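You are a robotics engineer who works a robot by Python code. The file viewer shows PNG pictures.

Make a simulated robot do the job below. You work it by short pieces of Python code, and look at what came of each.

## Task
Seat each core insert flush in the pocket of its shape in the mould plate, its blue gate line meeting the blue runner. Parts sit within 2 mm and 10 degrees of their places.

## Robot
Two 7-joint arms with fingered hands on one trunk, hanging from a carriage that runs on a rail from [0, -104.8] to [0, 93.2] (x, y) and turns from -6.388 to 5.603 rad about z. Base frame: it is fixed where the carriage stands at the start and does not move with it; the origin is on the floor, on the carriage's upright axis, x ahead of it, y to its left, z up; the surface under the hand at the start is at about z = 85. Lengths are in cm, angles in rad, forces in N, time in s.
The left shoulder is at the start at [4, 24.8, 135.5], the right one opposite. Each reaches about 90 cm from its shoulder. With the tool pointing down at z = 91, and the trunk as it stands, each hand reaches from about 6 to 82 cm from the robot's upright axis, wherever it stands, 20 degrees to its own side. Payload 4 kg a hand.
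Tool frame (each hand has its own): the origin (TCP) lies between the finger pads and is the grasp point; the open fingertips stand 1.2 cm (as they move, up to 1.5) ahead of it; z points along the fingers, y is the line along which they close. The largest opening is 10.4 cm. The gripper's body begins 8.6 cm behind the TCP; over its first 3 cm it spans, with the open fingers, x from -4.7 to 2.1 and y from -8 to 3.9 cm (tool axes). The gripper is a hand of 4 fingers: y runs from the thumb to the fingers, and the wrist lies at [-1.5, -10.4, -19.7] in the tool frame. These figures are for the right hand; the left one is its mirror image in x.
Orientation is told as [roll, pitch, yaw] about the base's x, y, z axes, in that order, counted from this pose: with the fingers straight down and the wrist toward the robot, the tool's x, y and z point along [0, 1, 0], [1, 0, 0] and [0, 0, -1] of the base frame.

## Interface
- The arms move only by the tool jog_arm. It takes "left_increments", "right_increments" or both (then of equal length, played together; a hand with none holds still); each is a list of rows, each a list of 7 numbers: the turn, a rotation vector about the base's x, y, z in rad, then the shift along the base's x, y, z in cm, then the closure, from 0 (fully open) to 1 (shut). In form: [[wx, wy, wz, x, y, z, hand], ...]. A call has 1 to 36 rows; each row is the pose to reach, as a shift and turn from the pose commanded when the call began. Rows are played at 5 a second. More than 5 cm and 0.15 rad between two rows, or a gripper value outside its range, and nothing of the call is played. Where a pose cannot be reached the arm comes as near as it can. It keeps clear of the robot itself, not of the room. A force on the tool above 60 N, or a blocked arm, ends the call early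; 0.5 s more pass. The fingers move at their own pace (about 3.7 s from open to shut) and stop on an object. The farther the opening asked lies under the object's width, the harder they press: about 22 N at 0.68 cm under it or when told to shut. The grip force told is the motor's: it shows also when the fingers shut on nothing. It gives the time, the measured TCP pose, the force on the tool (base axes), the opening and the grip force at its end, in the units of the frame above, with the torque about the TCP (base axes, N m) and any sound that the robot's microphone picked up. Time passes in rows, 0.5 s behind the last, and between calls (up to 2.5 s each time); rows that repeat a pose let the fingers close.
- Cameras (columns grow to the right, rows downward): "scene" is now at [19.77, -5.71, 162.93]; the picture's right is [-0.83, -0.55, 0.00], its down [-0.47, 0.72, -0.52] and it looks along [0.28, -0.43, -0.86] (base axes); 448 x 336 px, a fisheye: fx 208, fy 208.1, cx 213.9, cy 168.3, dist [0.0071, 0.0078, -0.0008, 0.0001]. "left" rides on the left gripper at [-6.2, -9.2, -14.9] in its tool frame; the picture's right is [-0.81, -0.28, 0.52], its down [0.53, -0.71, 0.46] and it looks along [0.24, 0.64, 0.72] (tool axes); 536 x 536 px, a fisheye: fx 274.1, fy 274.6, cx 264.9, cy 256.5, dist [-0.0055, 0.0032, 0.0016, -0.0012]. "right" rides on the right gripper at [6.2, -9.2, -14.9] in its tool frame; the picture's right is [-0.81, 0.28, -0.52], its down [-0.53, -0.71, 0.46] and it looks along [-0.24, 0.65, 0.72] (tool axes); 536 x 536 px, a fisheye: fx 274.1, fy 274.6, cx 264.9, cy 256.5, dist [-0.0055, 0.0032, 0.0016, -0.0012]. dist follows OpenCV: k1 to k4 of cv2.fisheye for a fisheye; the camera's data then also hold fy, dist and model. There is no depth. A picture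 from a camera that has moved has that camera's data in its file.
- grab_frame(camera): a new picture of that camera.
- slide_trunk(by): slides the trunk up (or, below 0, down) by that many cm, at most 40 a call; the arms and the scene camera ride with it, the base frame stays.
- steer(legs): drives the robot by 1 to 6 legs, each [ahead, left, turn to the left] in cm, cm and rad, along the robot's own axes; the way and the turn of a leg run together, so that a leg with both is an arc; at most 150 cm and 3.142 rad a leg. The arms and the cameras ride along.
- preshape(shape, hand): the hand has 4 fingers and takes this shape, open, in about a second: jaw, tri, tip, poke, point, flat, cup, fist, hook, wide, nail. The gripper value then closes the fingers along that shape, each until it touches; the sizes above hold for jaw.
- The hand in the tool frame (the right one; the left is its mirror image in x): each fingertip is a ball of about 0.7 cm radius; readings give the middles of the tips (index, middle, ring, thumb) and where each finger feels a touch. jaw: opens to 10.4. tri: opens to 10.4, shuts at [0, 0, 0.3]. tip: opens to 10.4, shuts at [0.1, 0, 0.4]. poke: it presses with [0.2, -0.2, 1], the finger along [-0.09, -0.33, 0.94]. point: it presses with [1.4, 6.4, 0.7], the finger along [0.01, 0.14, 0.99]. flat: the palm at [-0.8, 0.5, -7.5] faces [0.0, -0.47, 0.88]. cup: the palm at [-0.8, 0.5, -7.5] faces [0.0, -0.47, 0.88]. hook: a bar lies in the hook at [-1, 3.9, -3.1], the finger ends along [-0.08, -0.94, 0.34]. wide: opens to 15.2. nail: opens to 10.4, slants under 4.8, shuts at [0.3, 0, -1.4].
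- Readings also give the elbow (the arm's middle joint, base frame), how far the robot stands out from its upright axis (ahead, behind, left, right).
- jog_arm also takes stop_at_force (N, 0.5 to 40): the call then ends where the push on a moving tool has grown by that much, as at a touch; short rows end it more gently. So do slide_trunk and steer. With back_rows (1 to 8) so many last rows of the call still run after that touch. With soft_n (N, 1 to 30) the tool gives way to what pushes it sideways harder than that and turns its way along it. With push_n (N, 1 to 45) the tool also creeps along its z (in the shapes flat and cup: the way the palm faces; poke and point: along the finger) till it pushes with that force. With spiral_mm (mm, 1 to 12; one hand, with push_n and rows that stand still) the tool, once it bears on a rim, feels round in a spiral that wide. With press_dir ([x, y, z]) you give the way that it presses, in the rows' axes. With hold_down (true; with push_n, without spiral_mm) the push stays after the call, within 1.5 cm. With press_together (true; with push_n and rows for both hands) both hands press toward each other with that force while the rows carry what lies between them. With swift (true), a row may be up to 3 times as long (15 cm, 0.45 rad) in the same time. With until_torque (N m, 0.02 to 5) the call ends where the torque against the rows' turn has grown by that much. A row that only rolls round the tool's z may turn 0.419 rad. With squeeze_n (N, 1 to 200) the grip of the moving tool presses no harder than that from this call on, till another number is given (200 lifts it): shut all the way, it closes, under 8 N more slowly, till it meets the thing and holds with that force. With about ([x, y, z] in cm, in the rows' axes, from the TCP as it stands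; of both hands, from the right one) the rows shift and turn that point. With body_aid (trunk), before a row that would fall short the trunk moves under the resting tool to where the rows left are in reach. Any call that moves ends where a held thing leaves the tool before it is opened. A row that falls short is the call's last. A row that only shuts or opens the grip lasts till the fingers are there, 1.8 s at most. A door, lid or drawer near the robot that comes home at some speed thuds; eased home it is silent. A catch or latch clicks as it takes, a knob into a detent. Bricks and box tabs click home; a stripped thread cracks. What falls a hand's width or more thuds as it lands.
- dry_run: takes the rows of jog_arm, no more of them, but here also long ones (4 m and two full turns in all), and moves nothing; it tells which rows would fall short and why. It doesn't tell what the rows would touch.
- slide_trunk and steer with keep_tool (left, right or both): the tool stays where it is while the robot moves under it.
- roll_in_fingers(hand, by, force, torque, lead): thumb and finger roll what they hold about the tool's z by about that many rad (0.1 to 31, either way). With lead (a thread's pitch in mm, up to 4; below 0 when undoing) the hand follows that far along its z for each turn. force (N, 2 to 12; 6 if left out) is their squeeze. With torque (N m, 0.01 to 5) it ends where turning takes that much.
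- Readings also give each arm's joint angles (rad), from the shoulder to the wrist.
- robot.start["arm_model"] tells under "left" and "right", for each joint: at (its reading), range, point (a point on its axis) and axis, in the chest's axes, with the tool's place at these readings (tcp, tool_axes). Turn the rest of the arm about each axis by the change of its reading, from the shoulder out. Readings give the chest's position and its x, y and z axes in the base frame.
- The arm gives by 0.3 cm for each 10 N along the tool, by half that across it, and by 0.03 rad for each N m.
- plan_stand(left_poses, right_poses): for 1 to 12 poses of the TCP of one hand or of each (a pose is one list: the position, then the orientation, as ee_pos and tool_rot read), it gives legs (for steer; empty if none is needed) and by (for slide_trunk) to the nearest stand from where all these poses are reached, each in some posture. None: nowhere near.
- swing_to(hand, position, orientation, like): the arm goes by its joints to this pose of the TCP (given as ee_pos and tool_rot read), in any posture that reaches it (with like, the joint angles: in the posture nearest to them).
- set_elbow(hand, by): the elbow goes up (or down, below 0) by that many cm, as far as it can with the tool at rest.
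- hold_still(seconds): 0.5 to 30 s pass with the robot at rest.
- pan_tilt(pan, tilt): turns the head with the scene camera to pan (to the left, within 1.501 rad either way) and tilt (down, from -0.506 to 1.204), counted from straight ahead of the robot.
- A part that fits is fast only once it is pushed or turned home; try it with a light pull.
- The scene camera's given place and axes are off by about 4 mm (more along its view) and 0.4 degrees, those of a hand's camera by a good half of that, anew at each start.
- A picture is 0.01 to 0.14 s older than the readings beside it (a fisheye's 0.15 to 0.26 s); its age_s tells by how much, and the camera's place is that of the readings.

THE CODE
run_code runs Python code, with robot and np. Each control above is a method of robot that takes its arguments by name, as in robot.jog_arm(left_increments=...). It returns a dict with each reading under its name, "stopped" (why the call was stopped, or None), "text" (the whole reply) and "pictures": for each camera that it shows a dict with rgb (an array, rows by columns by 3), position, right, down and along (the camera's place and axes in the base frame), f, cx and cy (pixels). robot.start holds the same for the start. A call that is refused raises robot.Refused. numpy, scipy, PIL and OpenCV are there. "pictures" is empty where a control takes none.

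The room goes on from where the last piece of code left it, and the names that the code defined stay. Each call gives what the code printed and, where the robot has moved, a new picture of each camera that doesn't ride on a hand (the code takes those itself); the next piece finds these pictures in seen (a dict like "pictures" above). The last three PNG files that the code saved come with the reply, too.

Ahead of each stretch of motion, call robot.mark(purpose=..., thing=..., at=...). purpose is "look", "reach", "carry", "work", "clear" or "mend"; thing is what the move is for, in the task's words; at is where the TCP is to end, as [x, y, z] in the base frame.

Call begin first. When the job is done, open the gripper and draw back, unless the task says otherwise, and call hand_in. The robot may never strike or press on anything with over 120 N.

Request:
begin()

```text
The code runs in /workdir/runs/start0.
time: 0.0
left_ee_pos: [45.69, -5.47, 113.59]
left_tool_rot: [-0.001, 0.001, 0.0]
left_wrist_force: [-0.1, 0.2, 0.0]
left_moment: [-0.06, 0.01, 0.04]
left_grip_width: 10.36
left_grip_force: 0.1
left_shape: jaw
left_fingertips: [[-0.55, 5.79, 0.31], [1.05, 5.85, 0.31], [2.9, 5.96, 0.04], [-0.01, -5.89, 0.26]]
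left_joint angles: [0.688, -0.003, -0.899, 1.972, 0.033, -2.002, 0.913]
left_elbow: [25.86, 22.37, 111.26]
right_ee_pos: [36.39, -52.17, 110.84]
right_tool_rot: [0.001, 0.0, 0.0]
right_wrist_force: [0.0, 0.5, -0.3]
right_moment: [-0.02, 0.01, 0.01]
right_grip_width: 10.35
right_grip_force: 0.1
right_shape: jaw
right_fingertips: [[0.62, 5.83, 0.32], [-1.03, 5.86, 0.35], [-2.77, 5.84, 0.03], [0.0, -5.95, 0.17]]
right_joint angles: [0.113, 2.379, -0.883, 2.187, 0.257, 0.059, 1.792]
right_elbow: [3.69, -49.11, 157.34]
trunk travel left (down, up): [-47.7, 28.6]
robot x, y, heading: [0.16, -0.22, -0.003]
stands out: [53.2, 9.4, 31.7, 58.8]
chest position: [-0.06, -0.03, 135.46]
chest axes: [[1.0, 0.0, 0.0], [0.0, 1.0, 0.0], [0.0, 0.0, 1.0]]
head pan, tilt: [-0.988, 1.03]
at 0 s; pictures: scene
```

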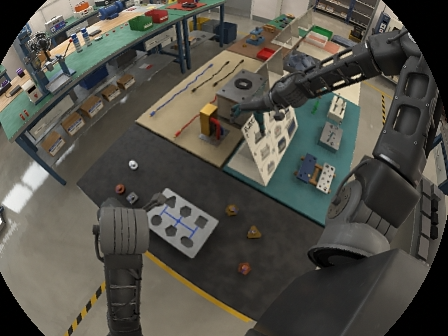

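```python
import cv2
from PIL import Image
print(robot.start.keys())
p=robot.start['pictures']['scene']
print({k:v for k,v in p.items() if k!='rgb'})
def save(img,name,box=None,s=1):
    im=Image.fromarray(np.asarray(img).astype(np.uint8))
    if box: im=im.crop(box)
    im=im.resize((int(im.width*s),int(im.height*s)),Image.BICUBIC)
    im.save(name)
save(p['rgb'],'a.png',(100,140,290,290),6)
L=robot.grab_frame(camera='left'); R=robot.grab_frame(camera='right')
print(L['text'])
pl=L['pictures']['left']; pr=R['pictures']['right']
print({k:v for k,v in pl.items() if k!='rgb'})
save(pl['rgb'],'b.png',None,2);save(pr['rgb'],'c.png',None,2)
print(robot.start['arm_model'])
```

```text
dict_keys(['stopped', 'text', 'time', 'left_ee_pos', 'left_tool_rot', 'left_wrist_force', 'left_moment', 'left_grip_width', 'left_grip_force', 'left_shape', 'left_fingertips', 'left_joint angles', 'left_elbow', 'right_ee_pos', 'right_tool_rot', 'right_wrist_force', 'right_moment', 'right_grip_width', 'right_grip_force', 'right_shape', 'right_fingertips', 'right_joint angles', 'right_elbow', 'trunk travel left (down, up)', 'robot x, y, heading', 'stands out', 'chest position', 'chest axes', 'head pan, tilt', 'pictures', 'arm_model'])
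{'position': array([ 19.77,  -5.71, 162.93]), 'right': array([-0.8345, -0.551 ,  0.    ]), 'down': array([-0.4723,  0.7152, -0.5152]), 'along': array([ 0.2838, -0.4299, -0.8571]), 'f': 208.0, 'cx': 213.9, 'cy': 168.3, 'fy': 208.1, 'dist': array([ 0.0071,  0.0078, -0.0008,  0.0001]), 'model': 'fisheye', 'age_s': 0.189}
taken
{'position': array([ 36.43, -11.49, 128.51]), 'right': array([-0.2749, -0.8104, -0.5172]), 'down': array([-0.714 ,  0.5324, -0.4547]), 'along': array([ 0.6439,  0.2444, -0.725 ]), 'f': 274.1, 'cx': 264.9, 'cy': 256.5, 'fy': 274.6, 'dist': array([-0.0055,  0.0032,  0.0016, -0.0012]), 'model': 'fisheye', 'age_s': 0.246}
{'left': {'at': [0.68696, -0.00349, -0.89954, 1.97275, 0.03299, -2.00119, 0.91298], 'range': [[-1.15192, 2.96706], [-0.40143, 2.56563], [-2.56563, 2.56563], [0.03491, 2.51327], [-2.86234, 2.86234], [-2.00713, 2.00713], [-3.00197, 3.00197]], 'point': [[4.0, 17.65, 0.0], [4.0, 24.83, 0.0], [10.18, 24.79, -7.52], [26.05, 22.3, -23.87], [30.59, 13.26, -18.07], [35.2, -3.93, -2.12], [38.51, -3.93, -6.51]], 'axis': [[0.0, -1.0, 0.0], [0.7732, 0.0, 0.6342], [-0.6342, 0.0036, 0.7732], [-0.6069, -0.622, -0.4949], [-0.1929, 0.7192, -0.6675], [-0.6319, -0.6114, -0.4763], [-0.6017, -0.0003, 0.7987]], 'slides': [False, False, False, False, False, False, False], 'tcp': [45.65, -5.43, -21.84], 'tool_axes': [[-0.0002, 1.0, 0.0002], [1.0, 0.0002, -0.0001], [-0.0001, 0.0002, -1.0]]}, 'right': {'at': [0.11362, 2.37958, -0.88296, 2.18707, 0.25621, 0.05952, 1.79228], 'range': [[-1.15192, 2.96706], [-0.40143, 2.56563], [-2.56563, 2.56563], [0.03491, 2.51327], [-2.86234, 2.86234], [-2.00713, 2.00713], [-3.00197, 3.00197]], 'point': [[4.0, -17.65, 0.0], [4.0, -24.83, 0.0], [3.2, -31.55, 7.0], [3.47, -48.95, 21.92], [11.37, -52.32, 14.03], [25.99, -53.68, -4.83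], [29.3, -53.68, -9.22]], 'axis': [[0.0, -1.0, 0.0], [-0.9936, 0.0, -0.1134], [-0.082, -0.6903, 0.7188], [0.7179, 0.4594, 0.523], [0.6115, -0.0572, -0.7892], [0.7788, 0.2197, 0.5875], [0.6021, 0.0009, -0.7984]], 'slides': [False, False, False, False, False, False, False], 'tcp': [36.44, -52.16, -24.55], 'tool_axes': [[-0.0005, 1.0, 0.0007], [1.0, 0.0005, 0.0004], [0.0004, 0.0007, -1.0]]}}
at 0 s; pictures: a.png, b.png, c.png
```

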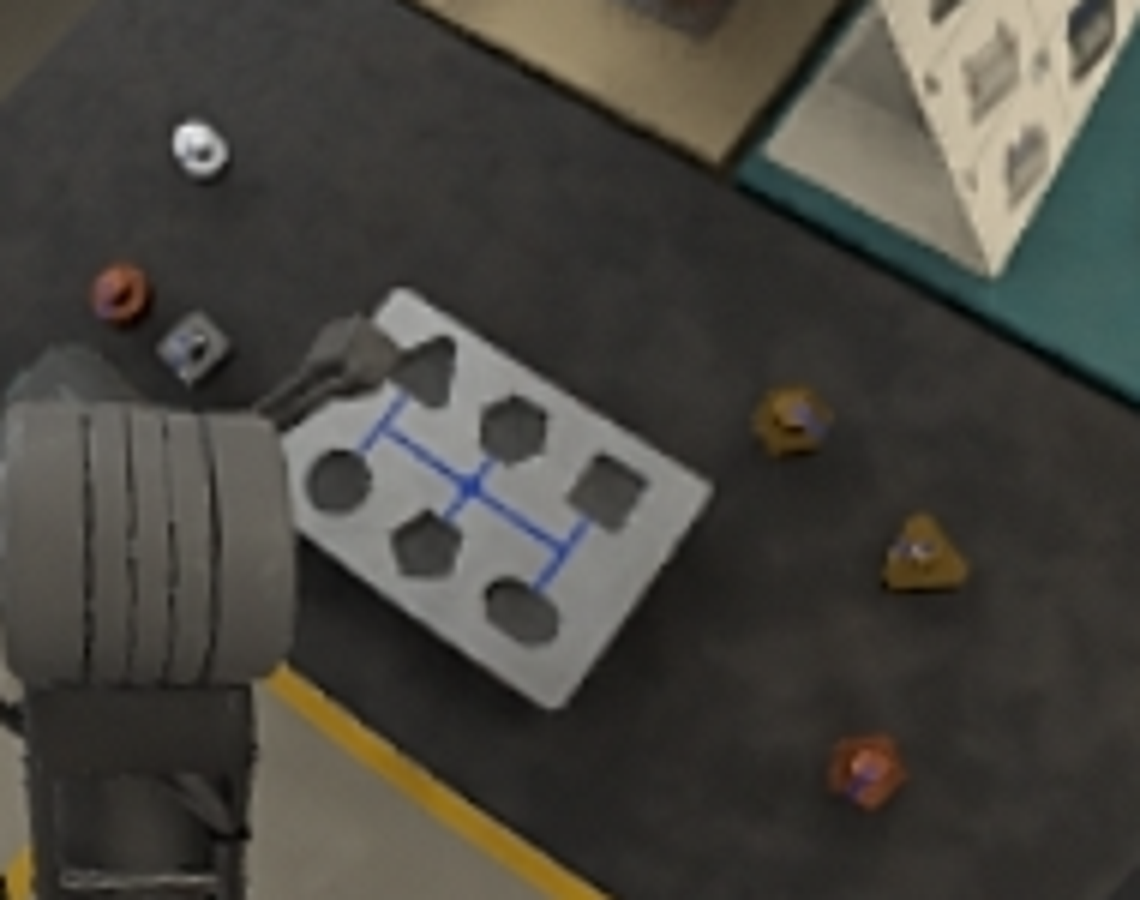

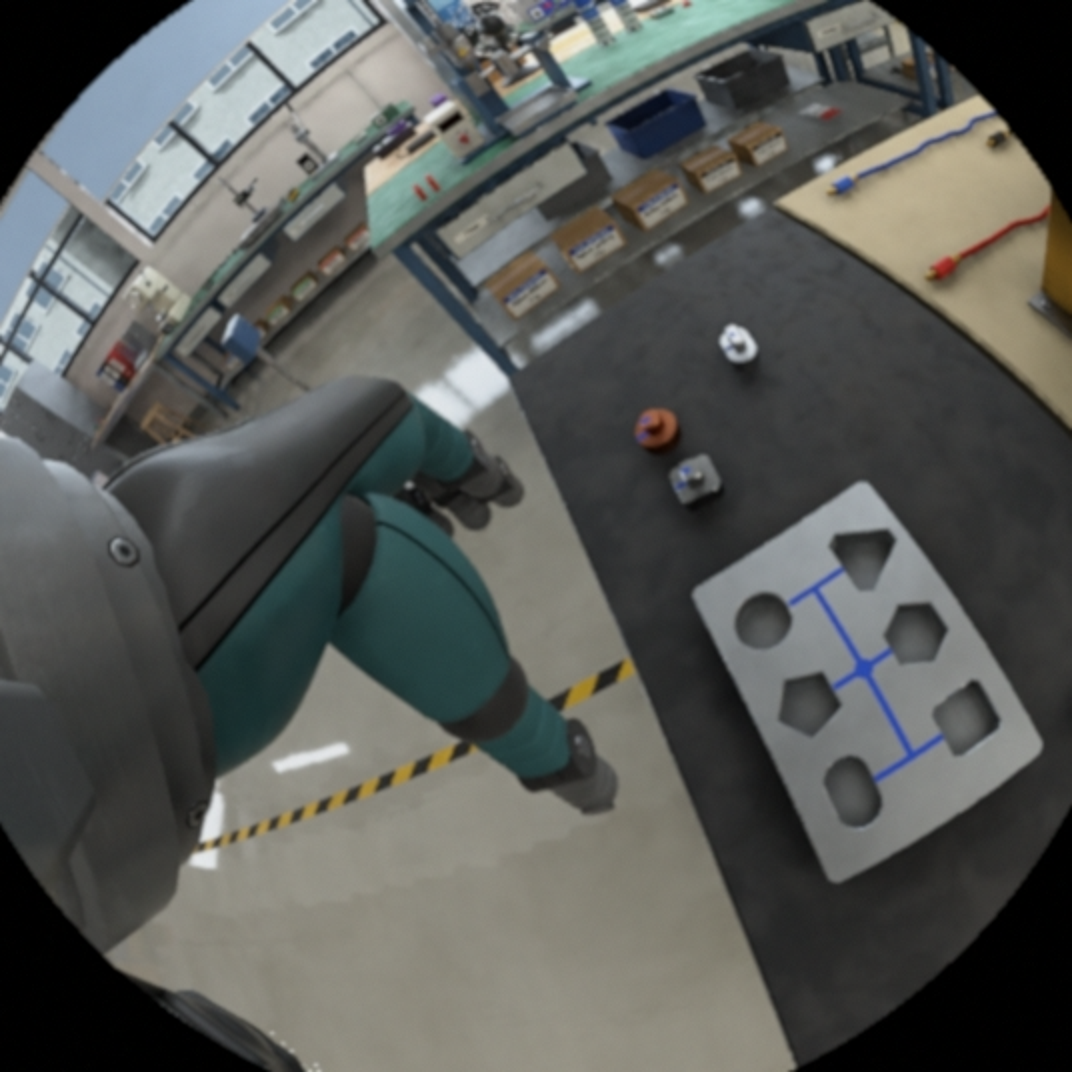

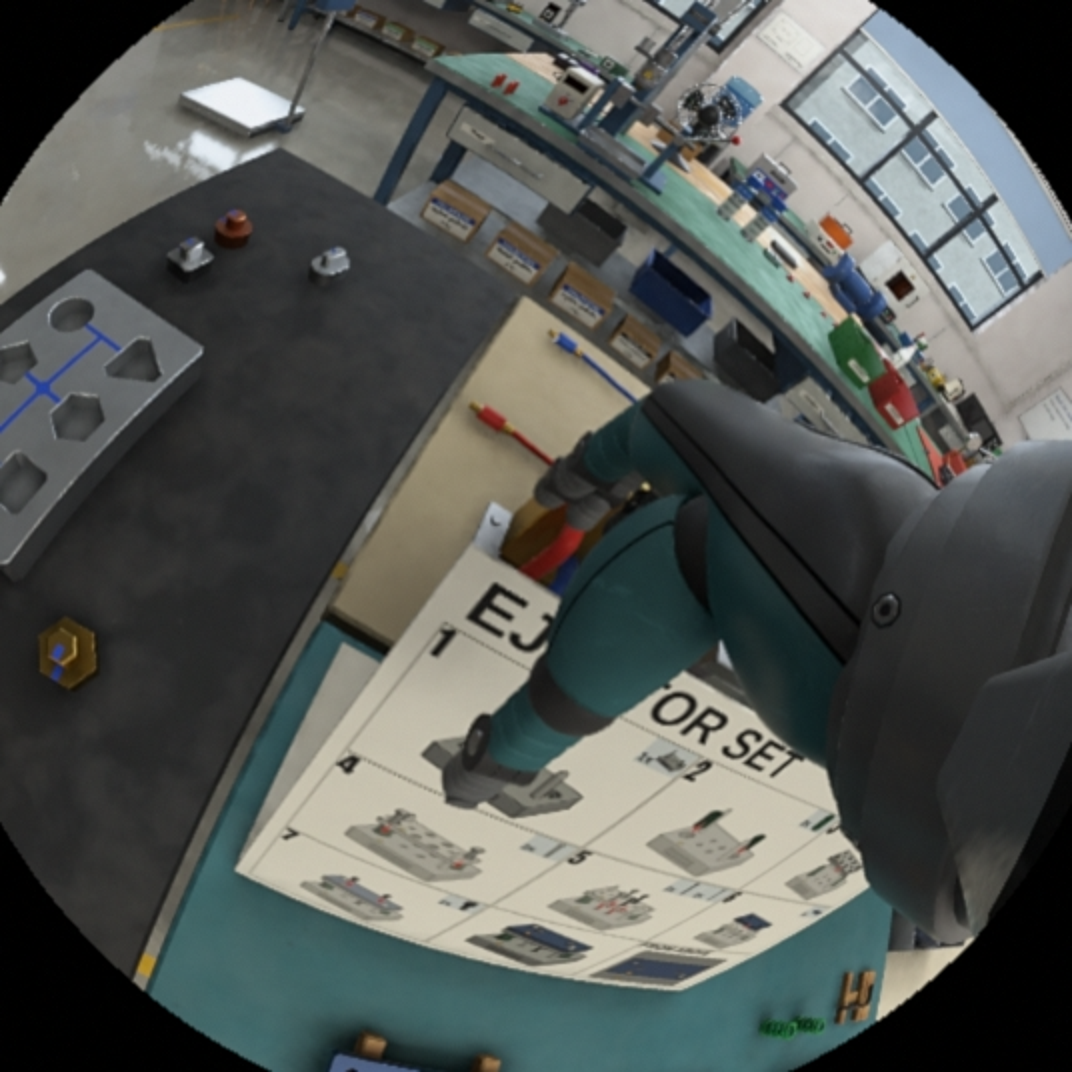

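```python
from scipy.spatial.transform import Rotation as Rot
from scipy.optimize import least_squares
from PIL import ImageDraw
def camR(p):
    M=np.array([p['right'],p['down'],p['along']],float)
    u,_,vt=np.linalg.svd(M); return u@vt
def proj(p,P):
    P=np.asarray(P,float); sh=P.shape[:-1]
    c=(P.reshape(-1,3)-p['position'])@camR(p).T
    r=np.hypot(c[:,0],c[:,1]); th=np.arctan2(r,c[:,2]); k=p['dist']
    td=th*(1+k[0]*th**2+k[1]*th**4+k[2]*th**6+k[3]*th**8)
    s=td/np.maximum(r,1e-9)
    return np.stack([p['f']*c[:,0]*s+p['cx'],p['fy']*c[:,1]*s+p['cy']],-1).reshape(sh+(2,))
def ray(p,uv):
    uv=np.atleast_2d(np.asarray(uv,float))
    x=(uv[:,0]-p['cx'])/p['f'];y=(uv[:,1]-p['cy'])/p['fy'];td=np.hypot(x,y);th=td.copy();k=p['dist']
    for _ in range(20): th=td/(1+k[0]*th**2+k[1]*th**4+k[2]*th**6+k[3]*th**8)
    s=np.sin(th)/np.maximum(td,1e-9)
    return np.stack([x*s,y*s,np.cos(th)],-1)@camR(p)
def onz(p,uv,z):
    d=ray(p,uv);t=(z-p['position'][2])/d[:,2]
    return p['position']+d*t[:,None]
def tri(obs):
    A=np.zeros((3,3));b=np.zeros(3)
    for p,uv in obs:
        d=ray(p,uv)[0];M=np.eye(3)-np.outer(d,d);A+=M;b+=M@p['position']
    X=np.linalg.solve(A,b)
    return X,[np.round(proj(p,X)-uv,1) for p,uv in obs]
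def ortho(p,x0,x1,y0,y1,z,s=20,grid=None):
    # picture right = +x, up = +y
    xs=x0+(np.arange(int((x1-x0)*s))+.5)/s; ys=y1-(np.arange(int((y1-y0)*s))+.5)/s
    X,Y=np.meshgrid(xs,ys);uv=proj(p,np.stack([X,Y,np.full_like(X,z)],-1)).astype(np.float32)
    im=cv2.remap(np.asarray(p['rgb']).astype(np.float32),uv[...,0],uv[...,1],cv2.INTER_CUBIC)
    im=np.clip(im,0,255).astype(np.uint8)
    if grid:
        for x in np.arange(np.ceil(x0/grid)*grid,x1,grid):
            c=int((x-x0)*s);cv2.line(im,(c,0),(c,8),(255,255,0),1);cv2.putText(im,'%g'%x,(c+2,20),0,.4,(255,255,0),1)
            for y in np.arange(np.ceil(y0/grid)*grid,y1,grid):
                cv2.circle(im,(c,int((y1-y)*s)),1,(0,255,0),-1)
        for y in np.arange(np.ceil(y0/grid)*grid,y1,grid):
            r=int((y1-y)*s);cv2.line(im,(0,r),(8,r),(255,255,0),1);cv2.putText(im,'%g'%y,(10,r+4),0,.4,(255,255,0),1)
    return im
def grab(cam,n=6):
    ps=[robot.grab_frame(camera=cam)['pictures'][cam] for _ in range(n)]
    q=dict(ps[-1]);q['rgb']=np.mean([np.asarray(a['rgb'],float) for a in ps],0)
    q['sd']=float(np.std([np.asarray(a['rgb'],float) for a in ps],0).mean())
    return q
S0=grab('scene');L0=grab('left');R0=grab('right')
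print(S0['sd'],L0['sd'],R0['sd'])
def sa(u,v): return (100+(u+.5)/6-.5,140+(v+.5)/6-.5)
def h(u,v): return ((u+.5)/2-.5,(v+.5)/2-.5)
print('sprue',tri([(S0,sa(472,488)),(L0,h(864,668)),(R0,h(43,388))]))
print('T',tri([(S0,sa(384,427)),(L0,h(816,588)),(R0,h(102,337))]))
print('table corner',tri([(L0,h(513,377)),(R0,h(282,149))]))
save(ortho(S0,-5,90,-60,0,85,12,5),'a.png')
save(ortho(L0,20,80,-50,-5,88,20,5),'b.png')
save(ortho(R0,10,80,-50,-5,88,18,5),'c.png')
```

```text
0.6457180860135197 3.681758628871596 2.786071594079032
sprue (array([ 43.08274713, -16.72554815,  88.25791658]), [array([-0.2, -0.2]), array([0. , 0.2]), array([-0.3,  0.4])])
T (array([ 50.27849681, -16.73502482,  88.26302466]), [array([-0.1, -0.4]), array([-0.3,  0.5]), array([-0.3,  0.4])])
table corner (array([97.6851684 , -1.52814018, 84.86605943]), [array([0.1, 0.3]), array([ 0.2, -0.2])])
at 0 s; pictures: a.png, b.png, c.png
```

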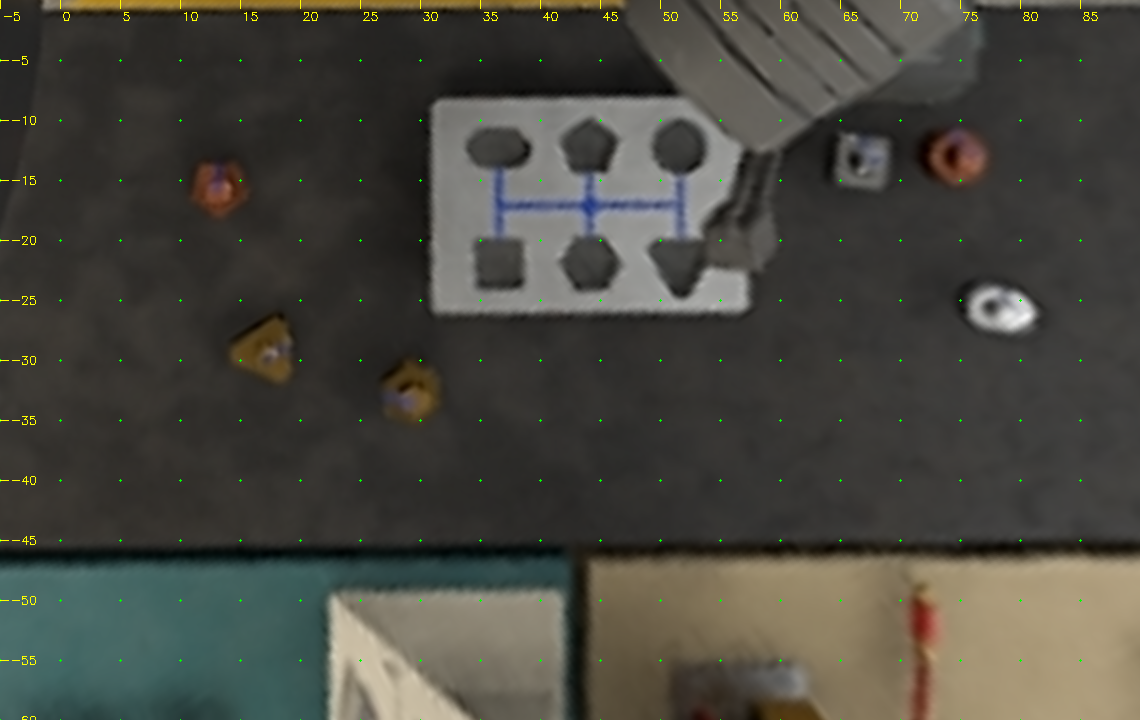

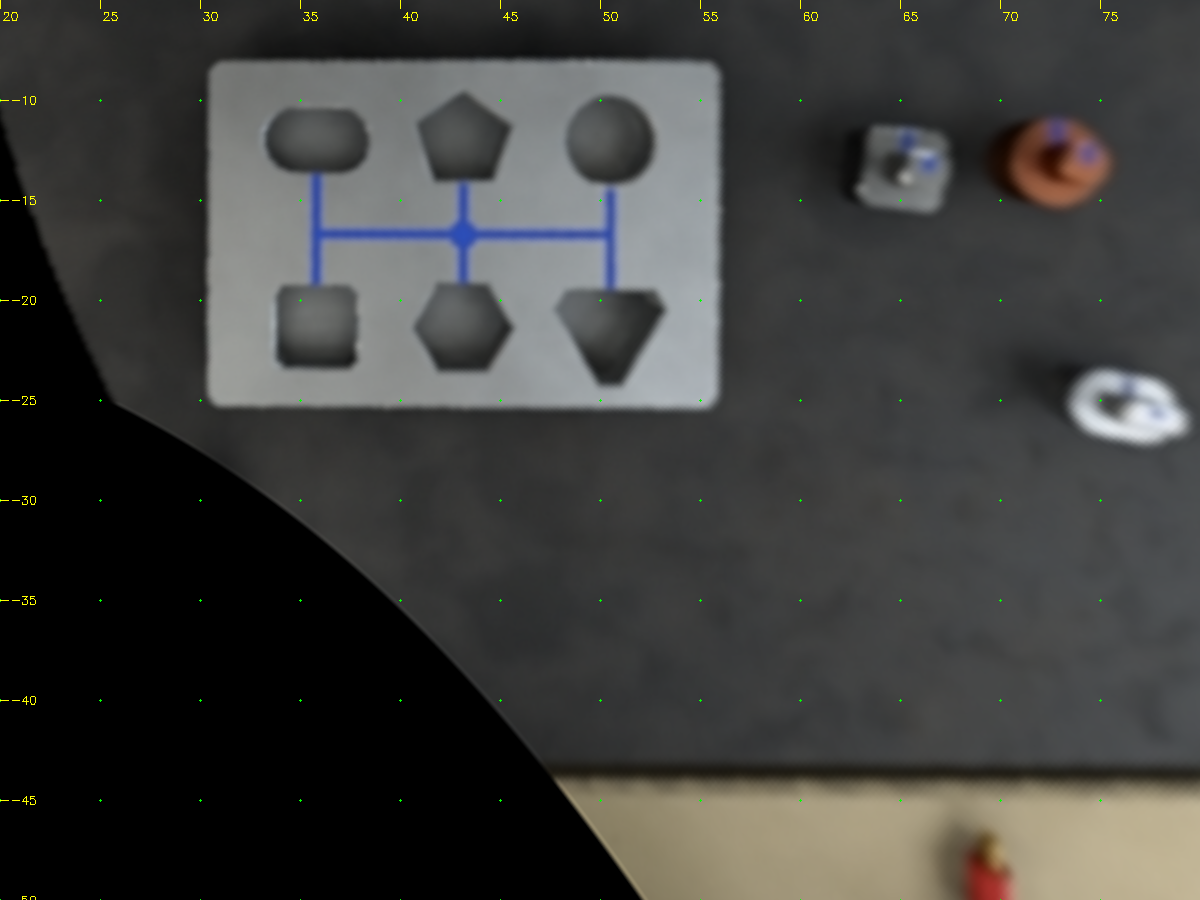

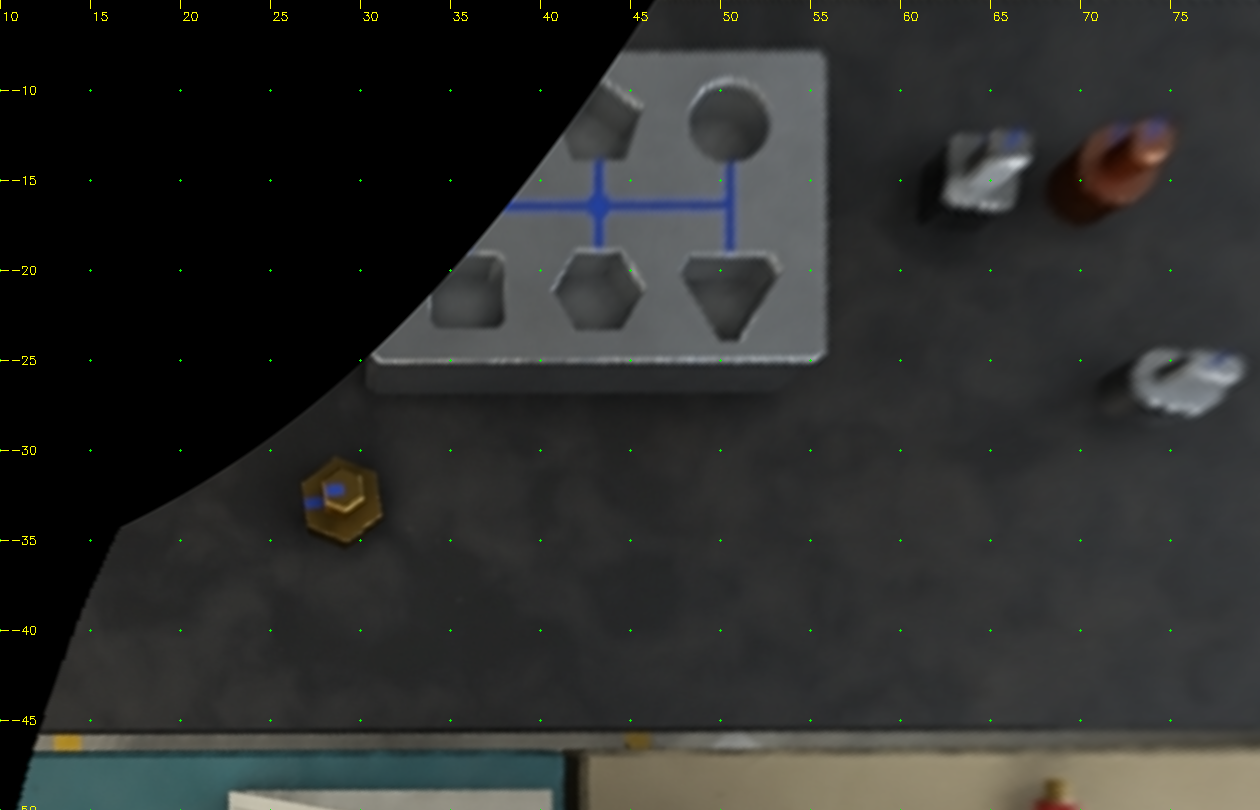

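```python
S0=grab('scene',12);L0=grab('left',24);R0=grab('right',24)
def crop(p,P,half,size=400,gain=1.0):
    u,v=proj(p,np.array(P,float))
    s=size/(2*half)
    M=np.array([[s,0,size/2-s*u],[0,s,size/2-s*v]])
    im=cv2.warpAffine(np.asarray(p['rgb']).astype(np.float32),M,(size,size),flags=cv2.INTER_CUBIC)
    return np.clip(im*gain,0,255).astype(np.uint8)
ins=dict(sq=(65.5,-13.3),ci=(73.2,-13),ov=(76.8,-25.4),hx=(29,-32.3),tr=(17.3,-28.7),pe=(13.3,-15.3))
row1=np.hstack([crop(L0,ins[k]+(87.5,),20,gain=1.2) for k in('sq','ci','ov')])
row2=np.hstack([crop(R0,ins[k]+(87.5,),20,gain=1.4) for k in('sq','ci','ov')])
row3=np.hstack([crop(R0,ins['hx']+(87.5,),25,gain=1.6),crop(S0,ins['tr']+(87.5,),12,gain=1.5),crop(S0,ins['pe']+(87.5,),12,gain=1.5)])
save(np.vstack([row1,row2,row3]),'a.png')
save(S0['rgb'],'b.png',(180,50,380,220),6)
```

```text
at 0 s; pictures: a.png, b.png
```

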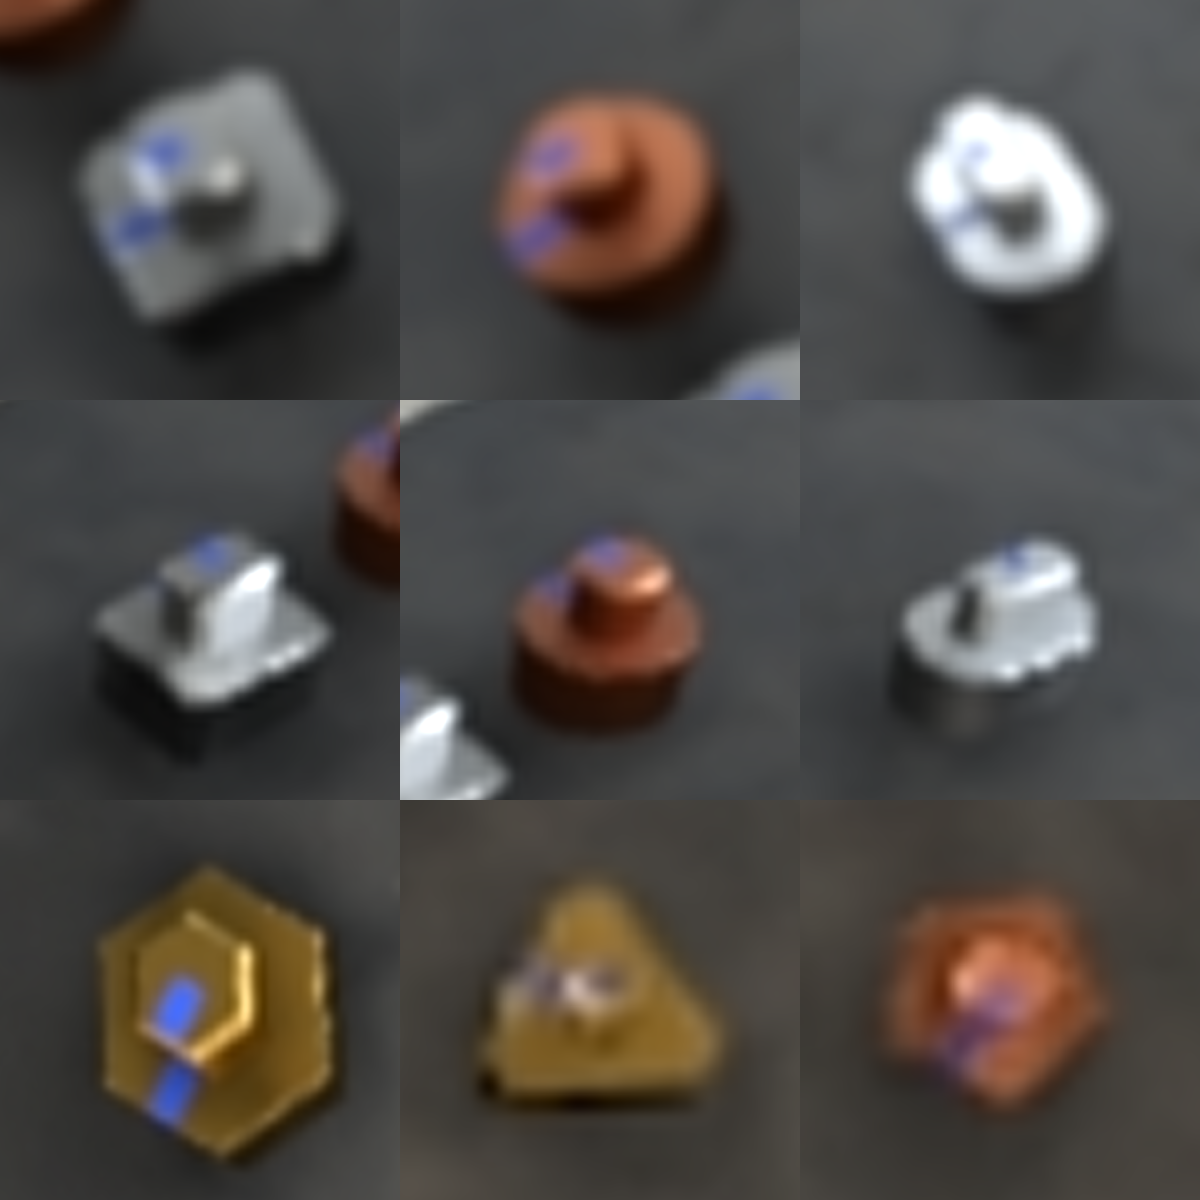

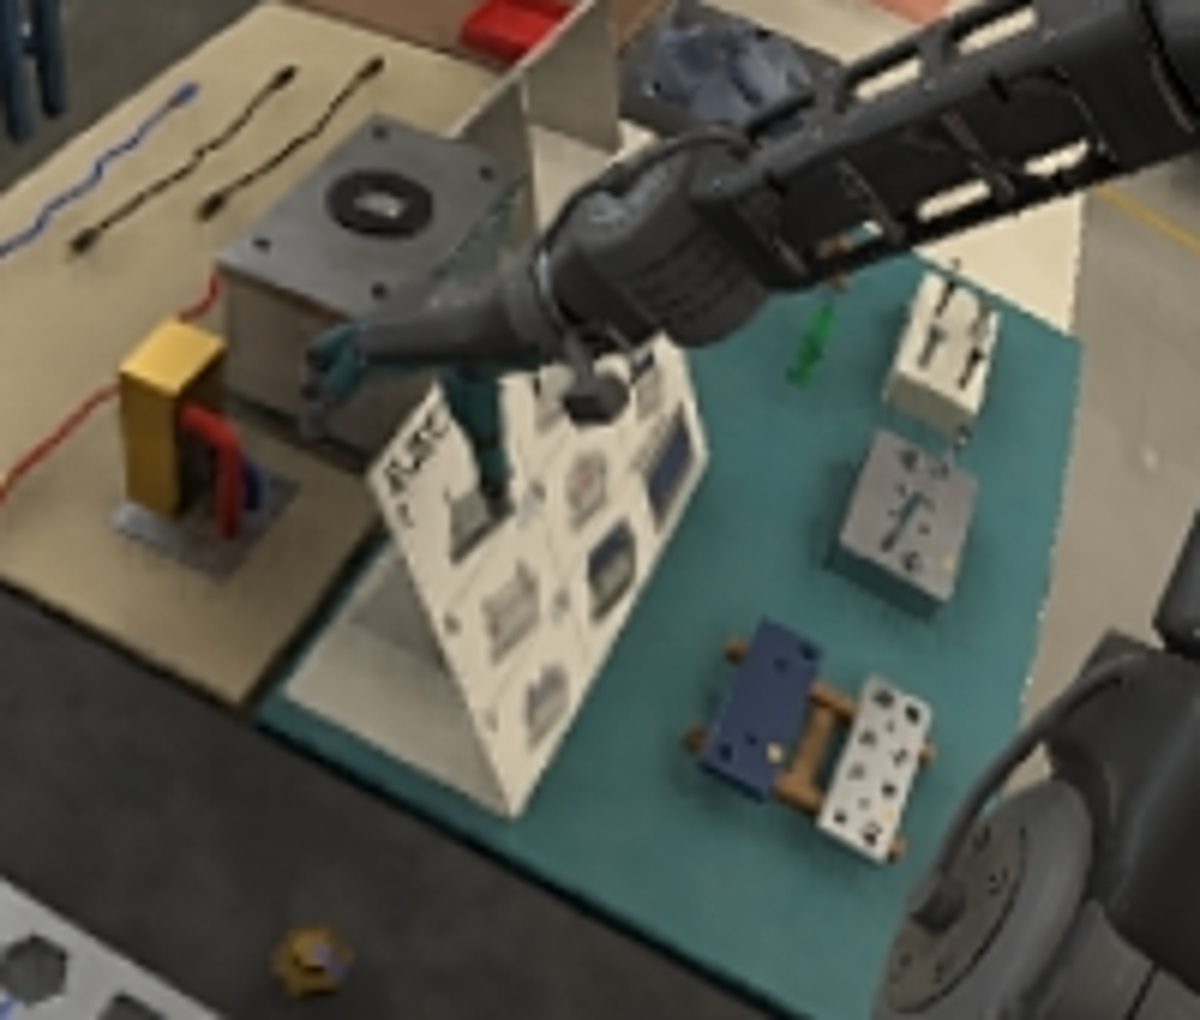

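```python
def sb(u,v): return (180+(u+.5)/6-.5,50+(v+.5)/6-.5)
print('card top',tri([(S0,sb(366,476)),(R0,h(472,545))]))
print('card foot',tri([(S0,sb(514,819)),(R0,h(235,868))]))
def uncrop(p,P,half,xy,size=400):
    u,v=proj(p,np.array(P,float)); s=size/(2*half)
    return (u+(xy[0]%size-size/2)/s, v+(xy[1]%size-size/2)/s)
for k,a,b in (('sq',(163,152),(208,553)),('ci',(552,156),(604,548)),('ov',(975,153),(1017,553))):
    print(k,'boss mark',tri([(L0,uncrop(L0,ins[k]+(87.5,),20,a)),(R0,uncrop(R0,ins[k]+(87.5,),20,b))]))
k='sq'
for a,b in (((148,322),(95,625)),((340,235),(192,702)),((262,68),(332,632))):
    print(k,'corner',tri([(L0,uncrop(L0,ins[k]+(87.5,),20,a)),(R0,uncrop(R0,ins[k]+(87.5,),20,b))]))
AM=robot.start['arm_model']
R0m=np.array([[0,1,0],[1,0,0],[0,0,-1]],float).T
def Rtool(rpy): return Rot.from_euler('xyz',rpy).as_matrix()@R0m
def rodr(a,t):
    K=np.array([[0,-a[2],a[1]],[a[2],0,-a[0]],[-a[1],a[0],0]]);return np.eye(3)+np.sin(t)*K+(1-np.cos(t))*K@K
for hd in AM:
    m=AM[hd];m['A']=np.array(m['axis']);m['A']/=np.linalg.norm(m['A'],axis=1)[:,None];m['P']=np.array(m['point']);m['rg']=np.array(m['range'])
def fk(hd,q):
    m=AM[hd];R=np.eye(3);t=np.zeros(3);pts=[];axs=[]
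    for i in range(7):
        pts.append(R@m['P'][i]+t);axs.append(R@m['A'][i])
        Ri=rodr(m['A'][i],q[i]-m['at'][i]);t=t+R@(m['P'][i]-Ri@m['P'][i]);R=R@Ri
    return R@np.array(m['tcp'])+t,R@np.array(m['tool_axes']).T,np.array(pts),np.array(axs)
def ik(hd,P,Rt,q0,chest=(-0.06,-0.03,135.46),head=0.,it=60,mg=0.03,center=0.0):
    Rh=rodr([0,0,1],head);P=Rh.T@(np.array(P)-chest);Rt=Rh.T@Rt
    q=np.array(q0,float);rg=AM[hd]['rg']
    for _ in range(it):
        p,R,pts,axs=fk(hd,q)
        e=np.r_[(P-p)/30,Rot.from_matrix(Rt@R.T).as_rotvec()]
        if np.linalg.norm(e)<1e-3 and (center==0 or _>8): break
        J=np.vstack([np.cross(axs,p-pts).T/30,axs.T]);w=np.ones(7)
        for __ in range(3):
            Jw=J*w;Ji=Jw.T@np.linalg.inv(Jw@Jw.T+1e-3*np.eye(6));dq=Ji@e
            if center and _<=8:
                x=(q-rg.mean(1))/(np.diff(rg)[:,0]/2);dq+=w*((np.eye(7)-Ji@Jw)@(-center*x**5))
            hit=((q+dq<rg[:,0]+mg)&(dq<0)&(q<=rg[:,0]+mg+1e-6))|((q+dq>rg[:,1]-mg)&(dq>0)&(q>=rg[:,1]-mg-1e-6))
            if not hit.any(): break
            w[hit]=0
        n=np.abs(dq).max()
        if n>.3: dq*=.3/n
        q=np.clip(q+dq,rg[:,0]+mg,rg[:,1]-mg)
    return q,np.linalg.norm(e)
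rng=np.random.default_rng(0)
import time
t0=time.time()
def feas(hd,P,yaw,n=6,**kw):
    rg=AM[hd]['rg']
    for i in range(n):
        q0=AM[hd]['at'] if i==0 else rng.uniform(rg[:,0]*.7,rg[:,1]*.7)
        q,e=ik(hd,P,Rtool([0,0,yaw]),q0,it=40,**kw)
        if e<3e-3: return q
pk=dict(ov=(35.8,-12),pe=(43.1,-12),ci=(50.5,-12),sq=(35.8,-21.3),hx=(43.1,-21.3),tr=(50.5,-21.3))
yaws=np.arange(-180,180,15)
print(' '*14,''.join('%5d'%y for y in yaws))
for hd in('left','right'):
    for k in ins:
        for nm,P in(('ins',ins[k]+(88.7,)),('pk ',pk[k]+(90,))):
            print('%5s'%hd,k,nm,'  ',''.join('    '+('X' if feas(hd,P,np.radians(y),n=4) is not None else '.') for y in yaws))
print(time.time()-t0)
```

```text
card top (array([ 37.89619596, -49.50729169, 110.8637615 ]), [array([0.2, 0.4]), array([ 1.9, -1.2])])
card foot (array([ 22.55495775, -49.21118155,  85.42375947]), [array([-0.1, -0. ]), array([-0. ,  0.4])])
sq boss mark (array([ 65.87380966, -13.14043522,  88.60095722]), [array([0.2, 0.8]), array([ 0.5, -0.5])])
ci boss mark (array([ 73.53564251, -12.63205534,  88.76991869]), [array([0.3, 0.7]), array([ 0.5, -0.4])])
ov boss mark (array([ 76.99038658, -25.31423997,  88.79924741]), [array([0.1, 0.2]), array([ 0.1, -0.1])])
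sq corner (array([ 64.46249209, -11.27315569,  86.41435082]), [array([0.2, 0.7]), array([ 0.4, -0.4])])
sq corner (array([ 63.6325371 , -15.09104549,  86.80659478]), [array([0.1, 0.2]), array([ 0.1, -0.1])])
sq corner (array([ 67.55433849, -15.67574613,  86.90066956]), [array([0.2, 0.5]), array([ 0.4, -0.3])])
                -180 -165 -150 -135 -120 -105  -90  -75  -60  -45  -30  -15    0   15   30   45   60   75   90  105  120  135  150  165
 left sq ins        .    .    .    .    .    .    .    .    .    .    X    X    .    .    .    .    .    .    .    .    .    .    .    .
 left sq pk         .    .    X    X    X    X    X    X    X    X    X    X    X    X    .    .    .    .    .    .    .    .    .    .
 left ci ins        .    .    .    .    .    .    .    .    .    .    .    .    .    .    .    .    .    .    .    .    .    .    .    .
 left ci pk         .    .    .    X    X    X    X    X    X    X    X    X    X    X    X    X    .    .    .    .    .    .    .    .
 left ov ins        .    .    .    .    .    .    .    .    .    .    .    .    .    .    .    .    .    .    .    .    .    .    .    .
 left ov pk         X    X    X    X    X    X    X    X    X    X    X    X    X    X    X    X    X    X    X    .    X    X    X    X
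 left hx ins        .    .    .    .    .    X    X    X    X    X    .    .    .    .    .    .    .    .    .    .    .    .    .    .
 left hx pk         .    .    .    .    X    X    X    X    X    X    X    X    X    X    .    .    .    .    .    .    .    .    .    .
 left tr ins        .    .    .    X    X    X    X    X    X    X    X    X    .    .    .    .    .    .    .    .    .    .    .    .
 left tr pk         .    .    .    .    .    X    X    X    X    X    X    X    X    .    .    .    .    .    .    .    .    .    .    .
 left pe ins        .    X    X    X    X    X    X    X    X    X    X    X    X    X    X    X    .    .    .    .    .    X    X    .
 left pe pk         .    X    X    X    X    X    X    X    X    X    X    X    X    X    X    X    X    X    .    .    .    .    .    .
right sq ins        .    .    .    .    .    .    .    X    X    X    X    X    X    X    X    X    X    X    .    .    .    .    .    .
right sq pk         .    X    X    X    .    X    X    X    X    X    X    X    X    X    X    X    X    X    X    .    X    .    X    X
right ci ins        .    .    .    .    .    .    .    .    .    .    X    X    X    X    X    .    .    .    .    .    .    .    .    .
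right ci pk         X    X    .    .    .    X    X    X    X    X    X    X    X    X    X    X    X    X    X    X    X    X    X    X
right ov ins        .    .    .    .    .    .    .    .    .    .    .    .    .    .    .    .    .    .    .    .    .    .    .    .
right ov pk         .    X    X    X    X    .    .    X    X    X    X    X    X    X    X    X    X    X    X    X    X    X    X    X
right hx ins        X    X    .    X    X    X    X    X    X    X    X    X    X    X    X    X    X    X    X    X    X    X    X    X
right hx pk         X    X    X    X    .    X    .    X    .    X    X    X    X    X    X    X    .    X    .    X    .    X    X    .
right tr ins        X    .    X    X    X    X    X    X    X    .    .    .    X    X    X    X    X    X    X    X    X    X    X    X
right tr pk         X    X    .    .    X    X    X    X    X    X    X    .    X    X    X    X    X    X    X    X    .    X    X    X
right pe ins        X    X    .    X    X    X    X    X    X    X    X    X    X    .    .    .    .    X    X    X    X    X    X    X
right pe pk         X    .    .    .    .    .    X    X    X    X    X    X    X    X    X    X    X    X    X    .    X    X    .    X
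25.69458556175232
at 0 s; pictures: none, as the robot has not moved
```

```python
def wrap(a): return (a+np.pi)%(2*np.pi)-np.pi
def rodrv(a,t):
    a=np.broadcast_to(a,t.shape+(3,));return Rot.from_rotvec((a*t[...,None]).reshape(-1,3)).as_matrix().reshape(t.shape+(3,3))
Z={}
for hd in AM:
    p,R,pts,axs=fk(hd,np.zeros(7));Z[hd]=(p,R,pts,axs)
    print(hd,np.round(p,2),'\n',np.round(R,3),'\n',np.round(pts,2),'\n',np.round(axs,3))
r=robot.dry_run(right_increments=[[0,0,0,0,0,5,0],[0,0,0,-7,20,0,0],[0,0,0,-7,20,-22,0.5]])
print(r)
```

```text
left [  0.48  23.3  -89.63] 
 [[ 0.     0.799 -0.602]
 [ 1.    -0.    -0.   ]
 [-0.    -0.602 -0.799]] 
 [[  4.    17.65   0.  ]
 [  4.    24.83   0.  ]
 [  4.01  24.82  -9.73]
 [  7.08  24.81 -32.45]
 [  4.    24.81 -43.7 ]
 [  4.    24.81 -67.6 ]
 [  4.    24.81 -73.09]] 
 [[ 0. -1.  0.]
 [ 1.  0. -0.]
 [ 0.  0.  1.]
 [-0. -1.  0.]
 [ 0.  0.  1.]
 [-0. -1.  0.]
 [ 0.  0.  1.]]
right [  0.48 -23.34 -89.64] 
 [[ 0.     0.799 -0.602]
 [ 1.    -0.    -0.   ]
 [-0.    -0.602 -0.799]] 
 [[  4.   -17.65   0.  ]
 [  4.   -24.83   0.  ]
 [  4.   -24.83  -9.74]
 [  7.08 -24.84 -32.45]
 [  4.01 -24.84 -43.7 ]
 [  4.01 -24.85 -67.6 ]
 [  4.01 -24.85 -73.1 ]] 
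 [[ 0. -1.  0.]
 [-1.  0. -0.]
 [ 0. -0. -1.]
 [-0. -1.  0.]
 [-0. -0. -1.]
 [-0. -1.  0.]
 [ 0. -0. -1.]]
{'stopped': None, 'text': 'right hand would fall short: row 2, 3 (row 2: joint 2, 4 at its end (1 is at the shoulder); short by 11.3 cm and 0.0 rad; another posture of the arm reaches the last pose; with body_aid the robot looks for a place from which the rows are in reach)\nright fingertips at the last pose, as now bent (base frame): [[35.2, -31.6, 88.6], [35.3, -33.3, 88.5], [35.3, -35.0, 88.9], [23.5, -32.2, 88.7]]', 'right hand would fall short': 'row 2, 3 (row 2: joint 2, 4 at its end (1 is at the shoulder); short by 11.3 cm and 0.0 rad; another posture of the arm reaches the last pose; with body_aid the robot looks for a place from which the rows are in reach)', 'right fingertips at the last pose, as now bent (base frame)': [[35.2, -31.6, 88.6], [35.3, -33.3, 88.5], [35.3, -35.0, 88.9], [23.5, -32.2, 88.7]], 'pictures': {}}
at 0 s; pictures: scene
```

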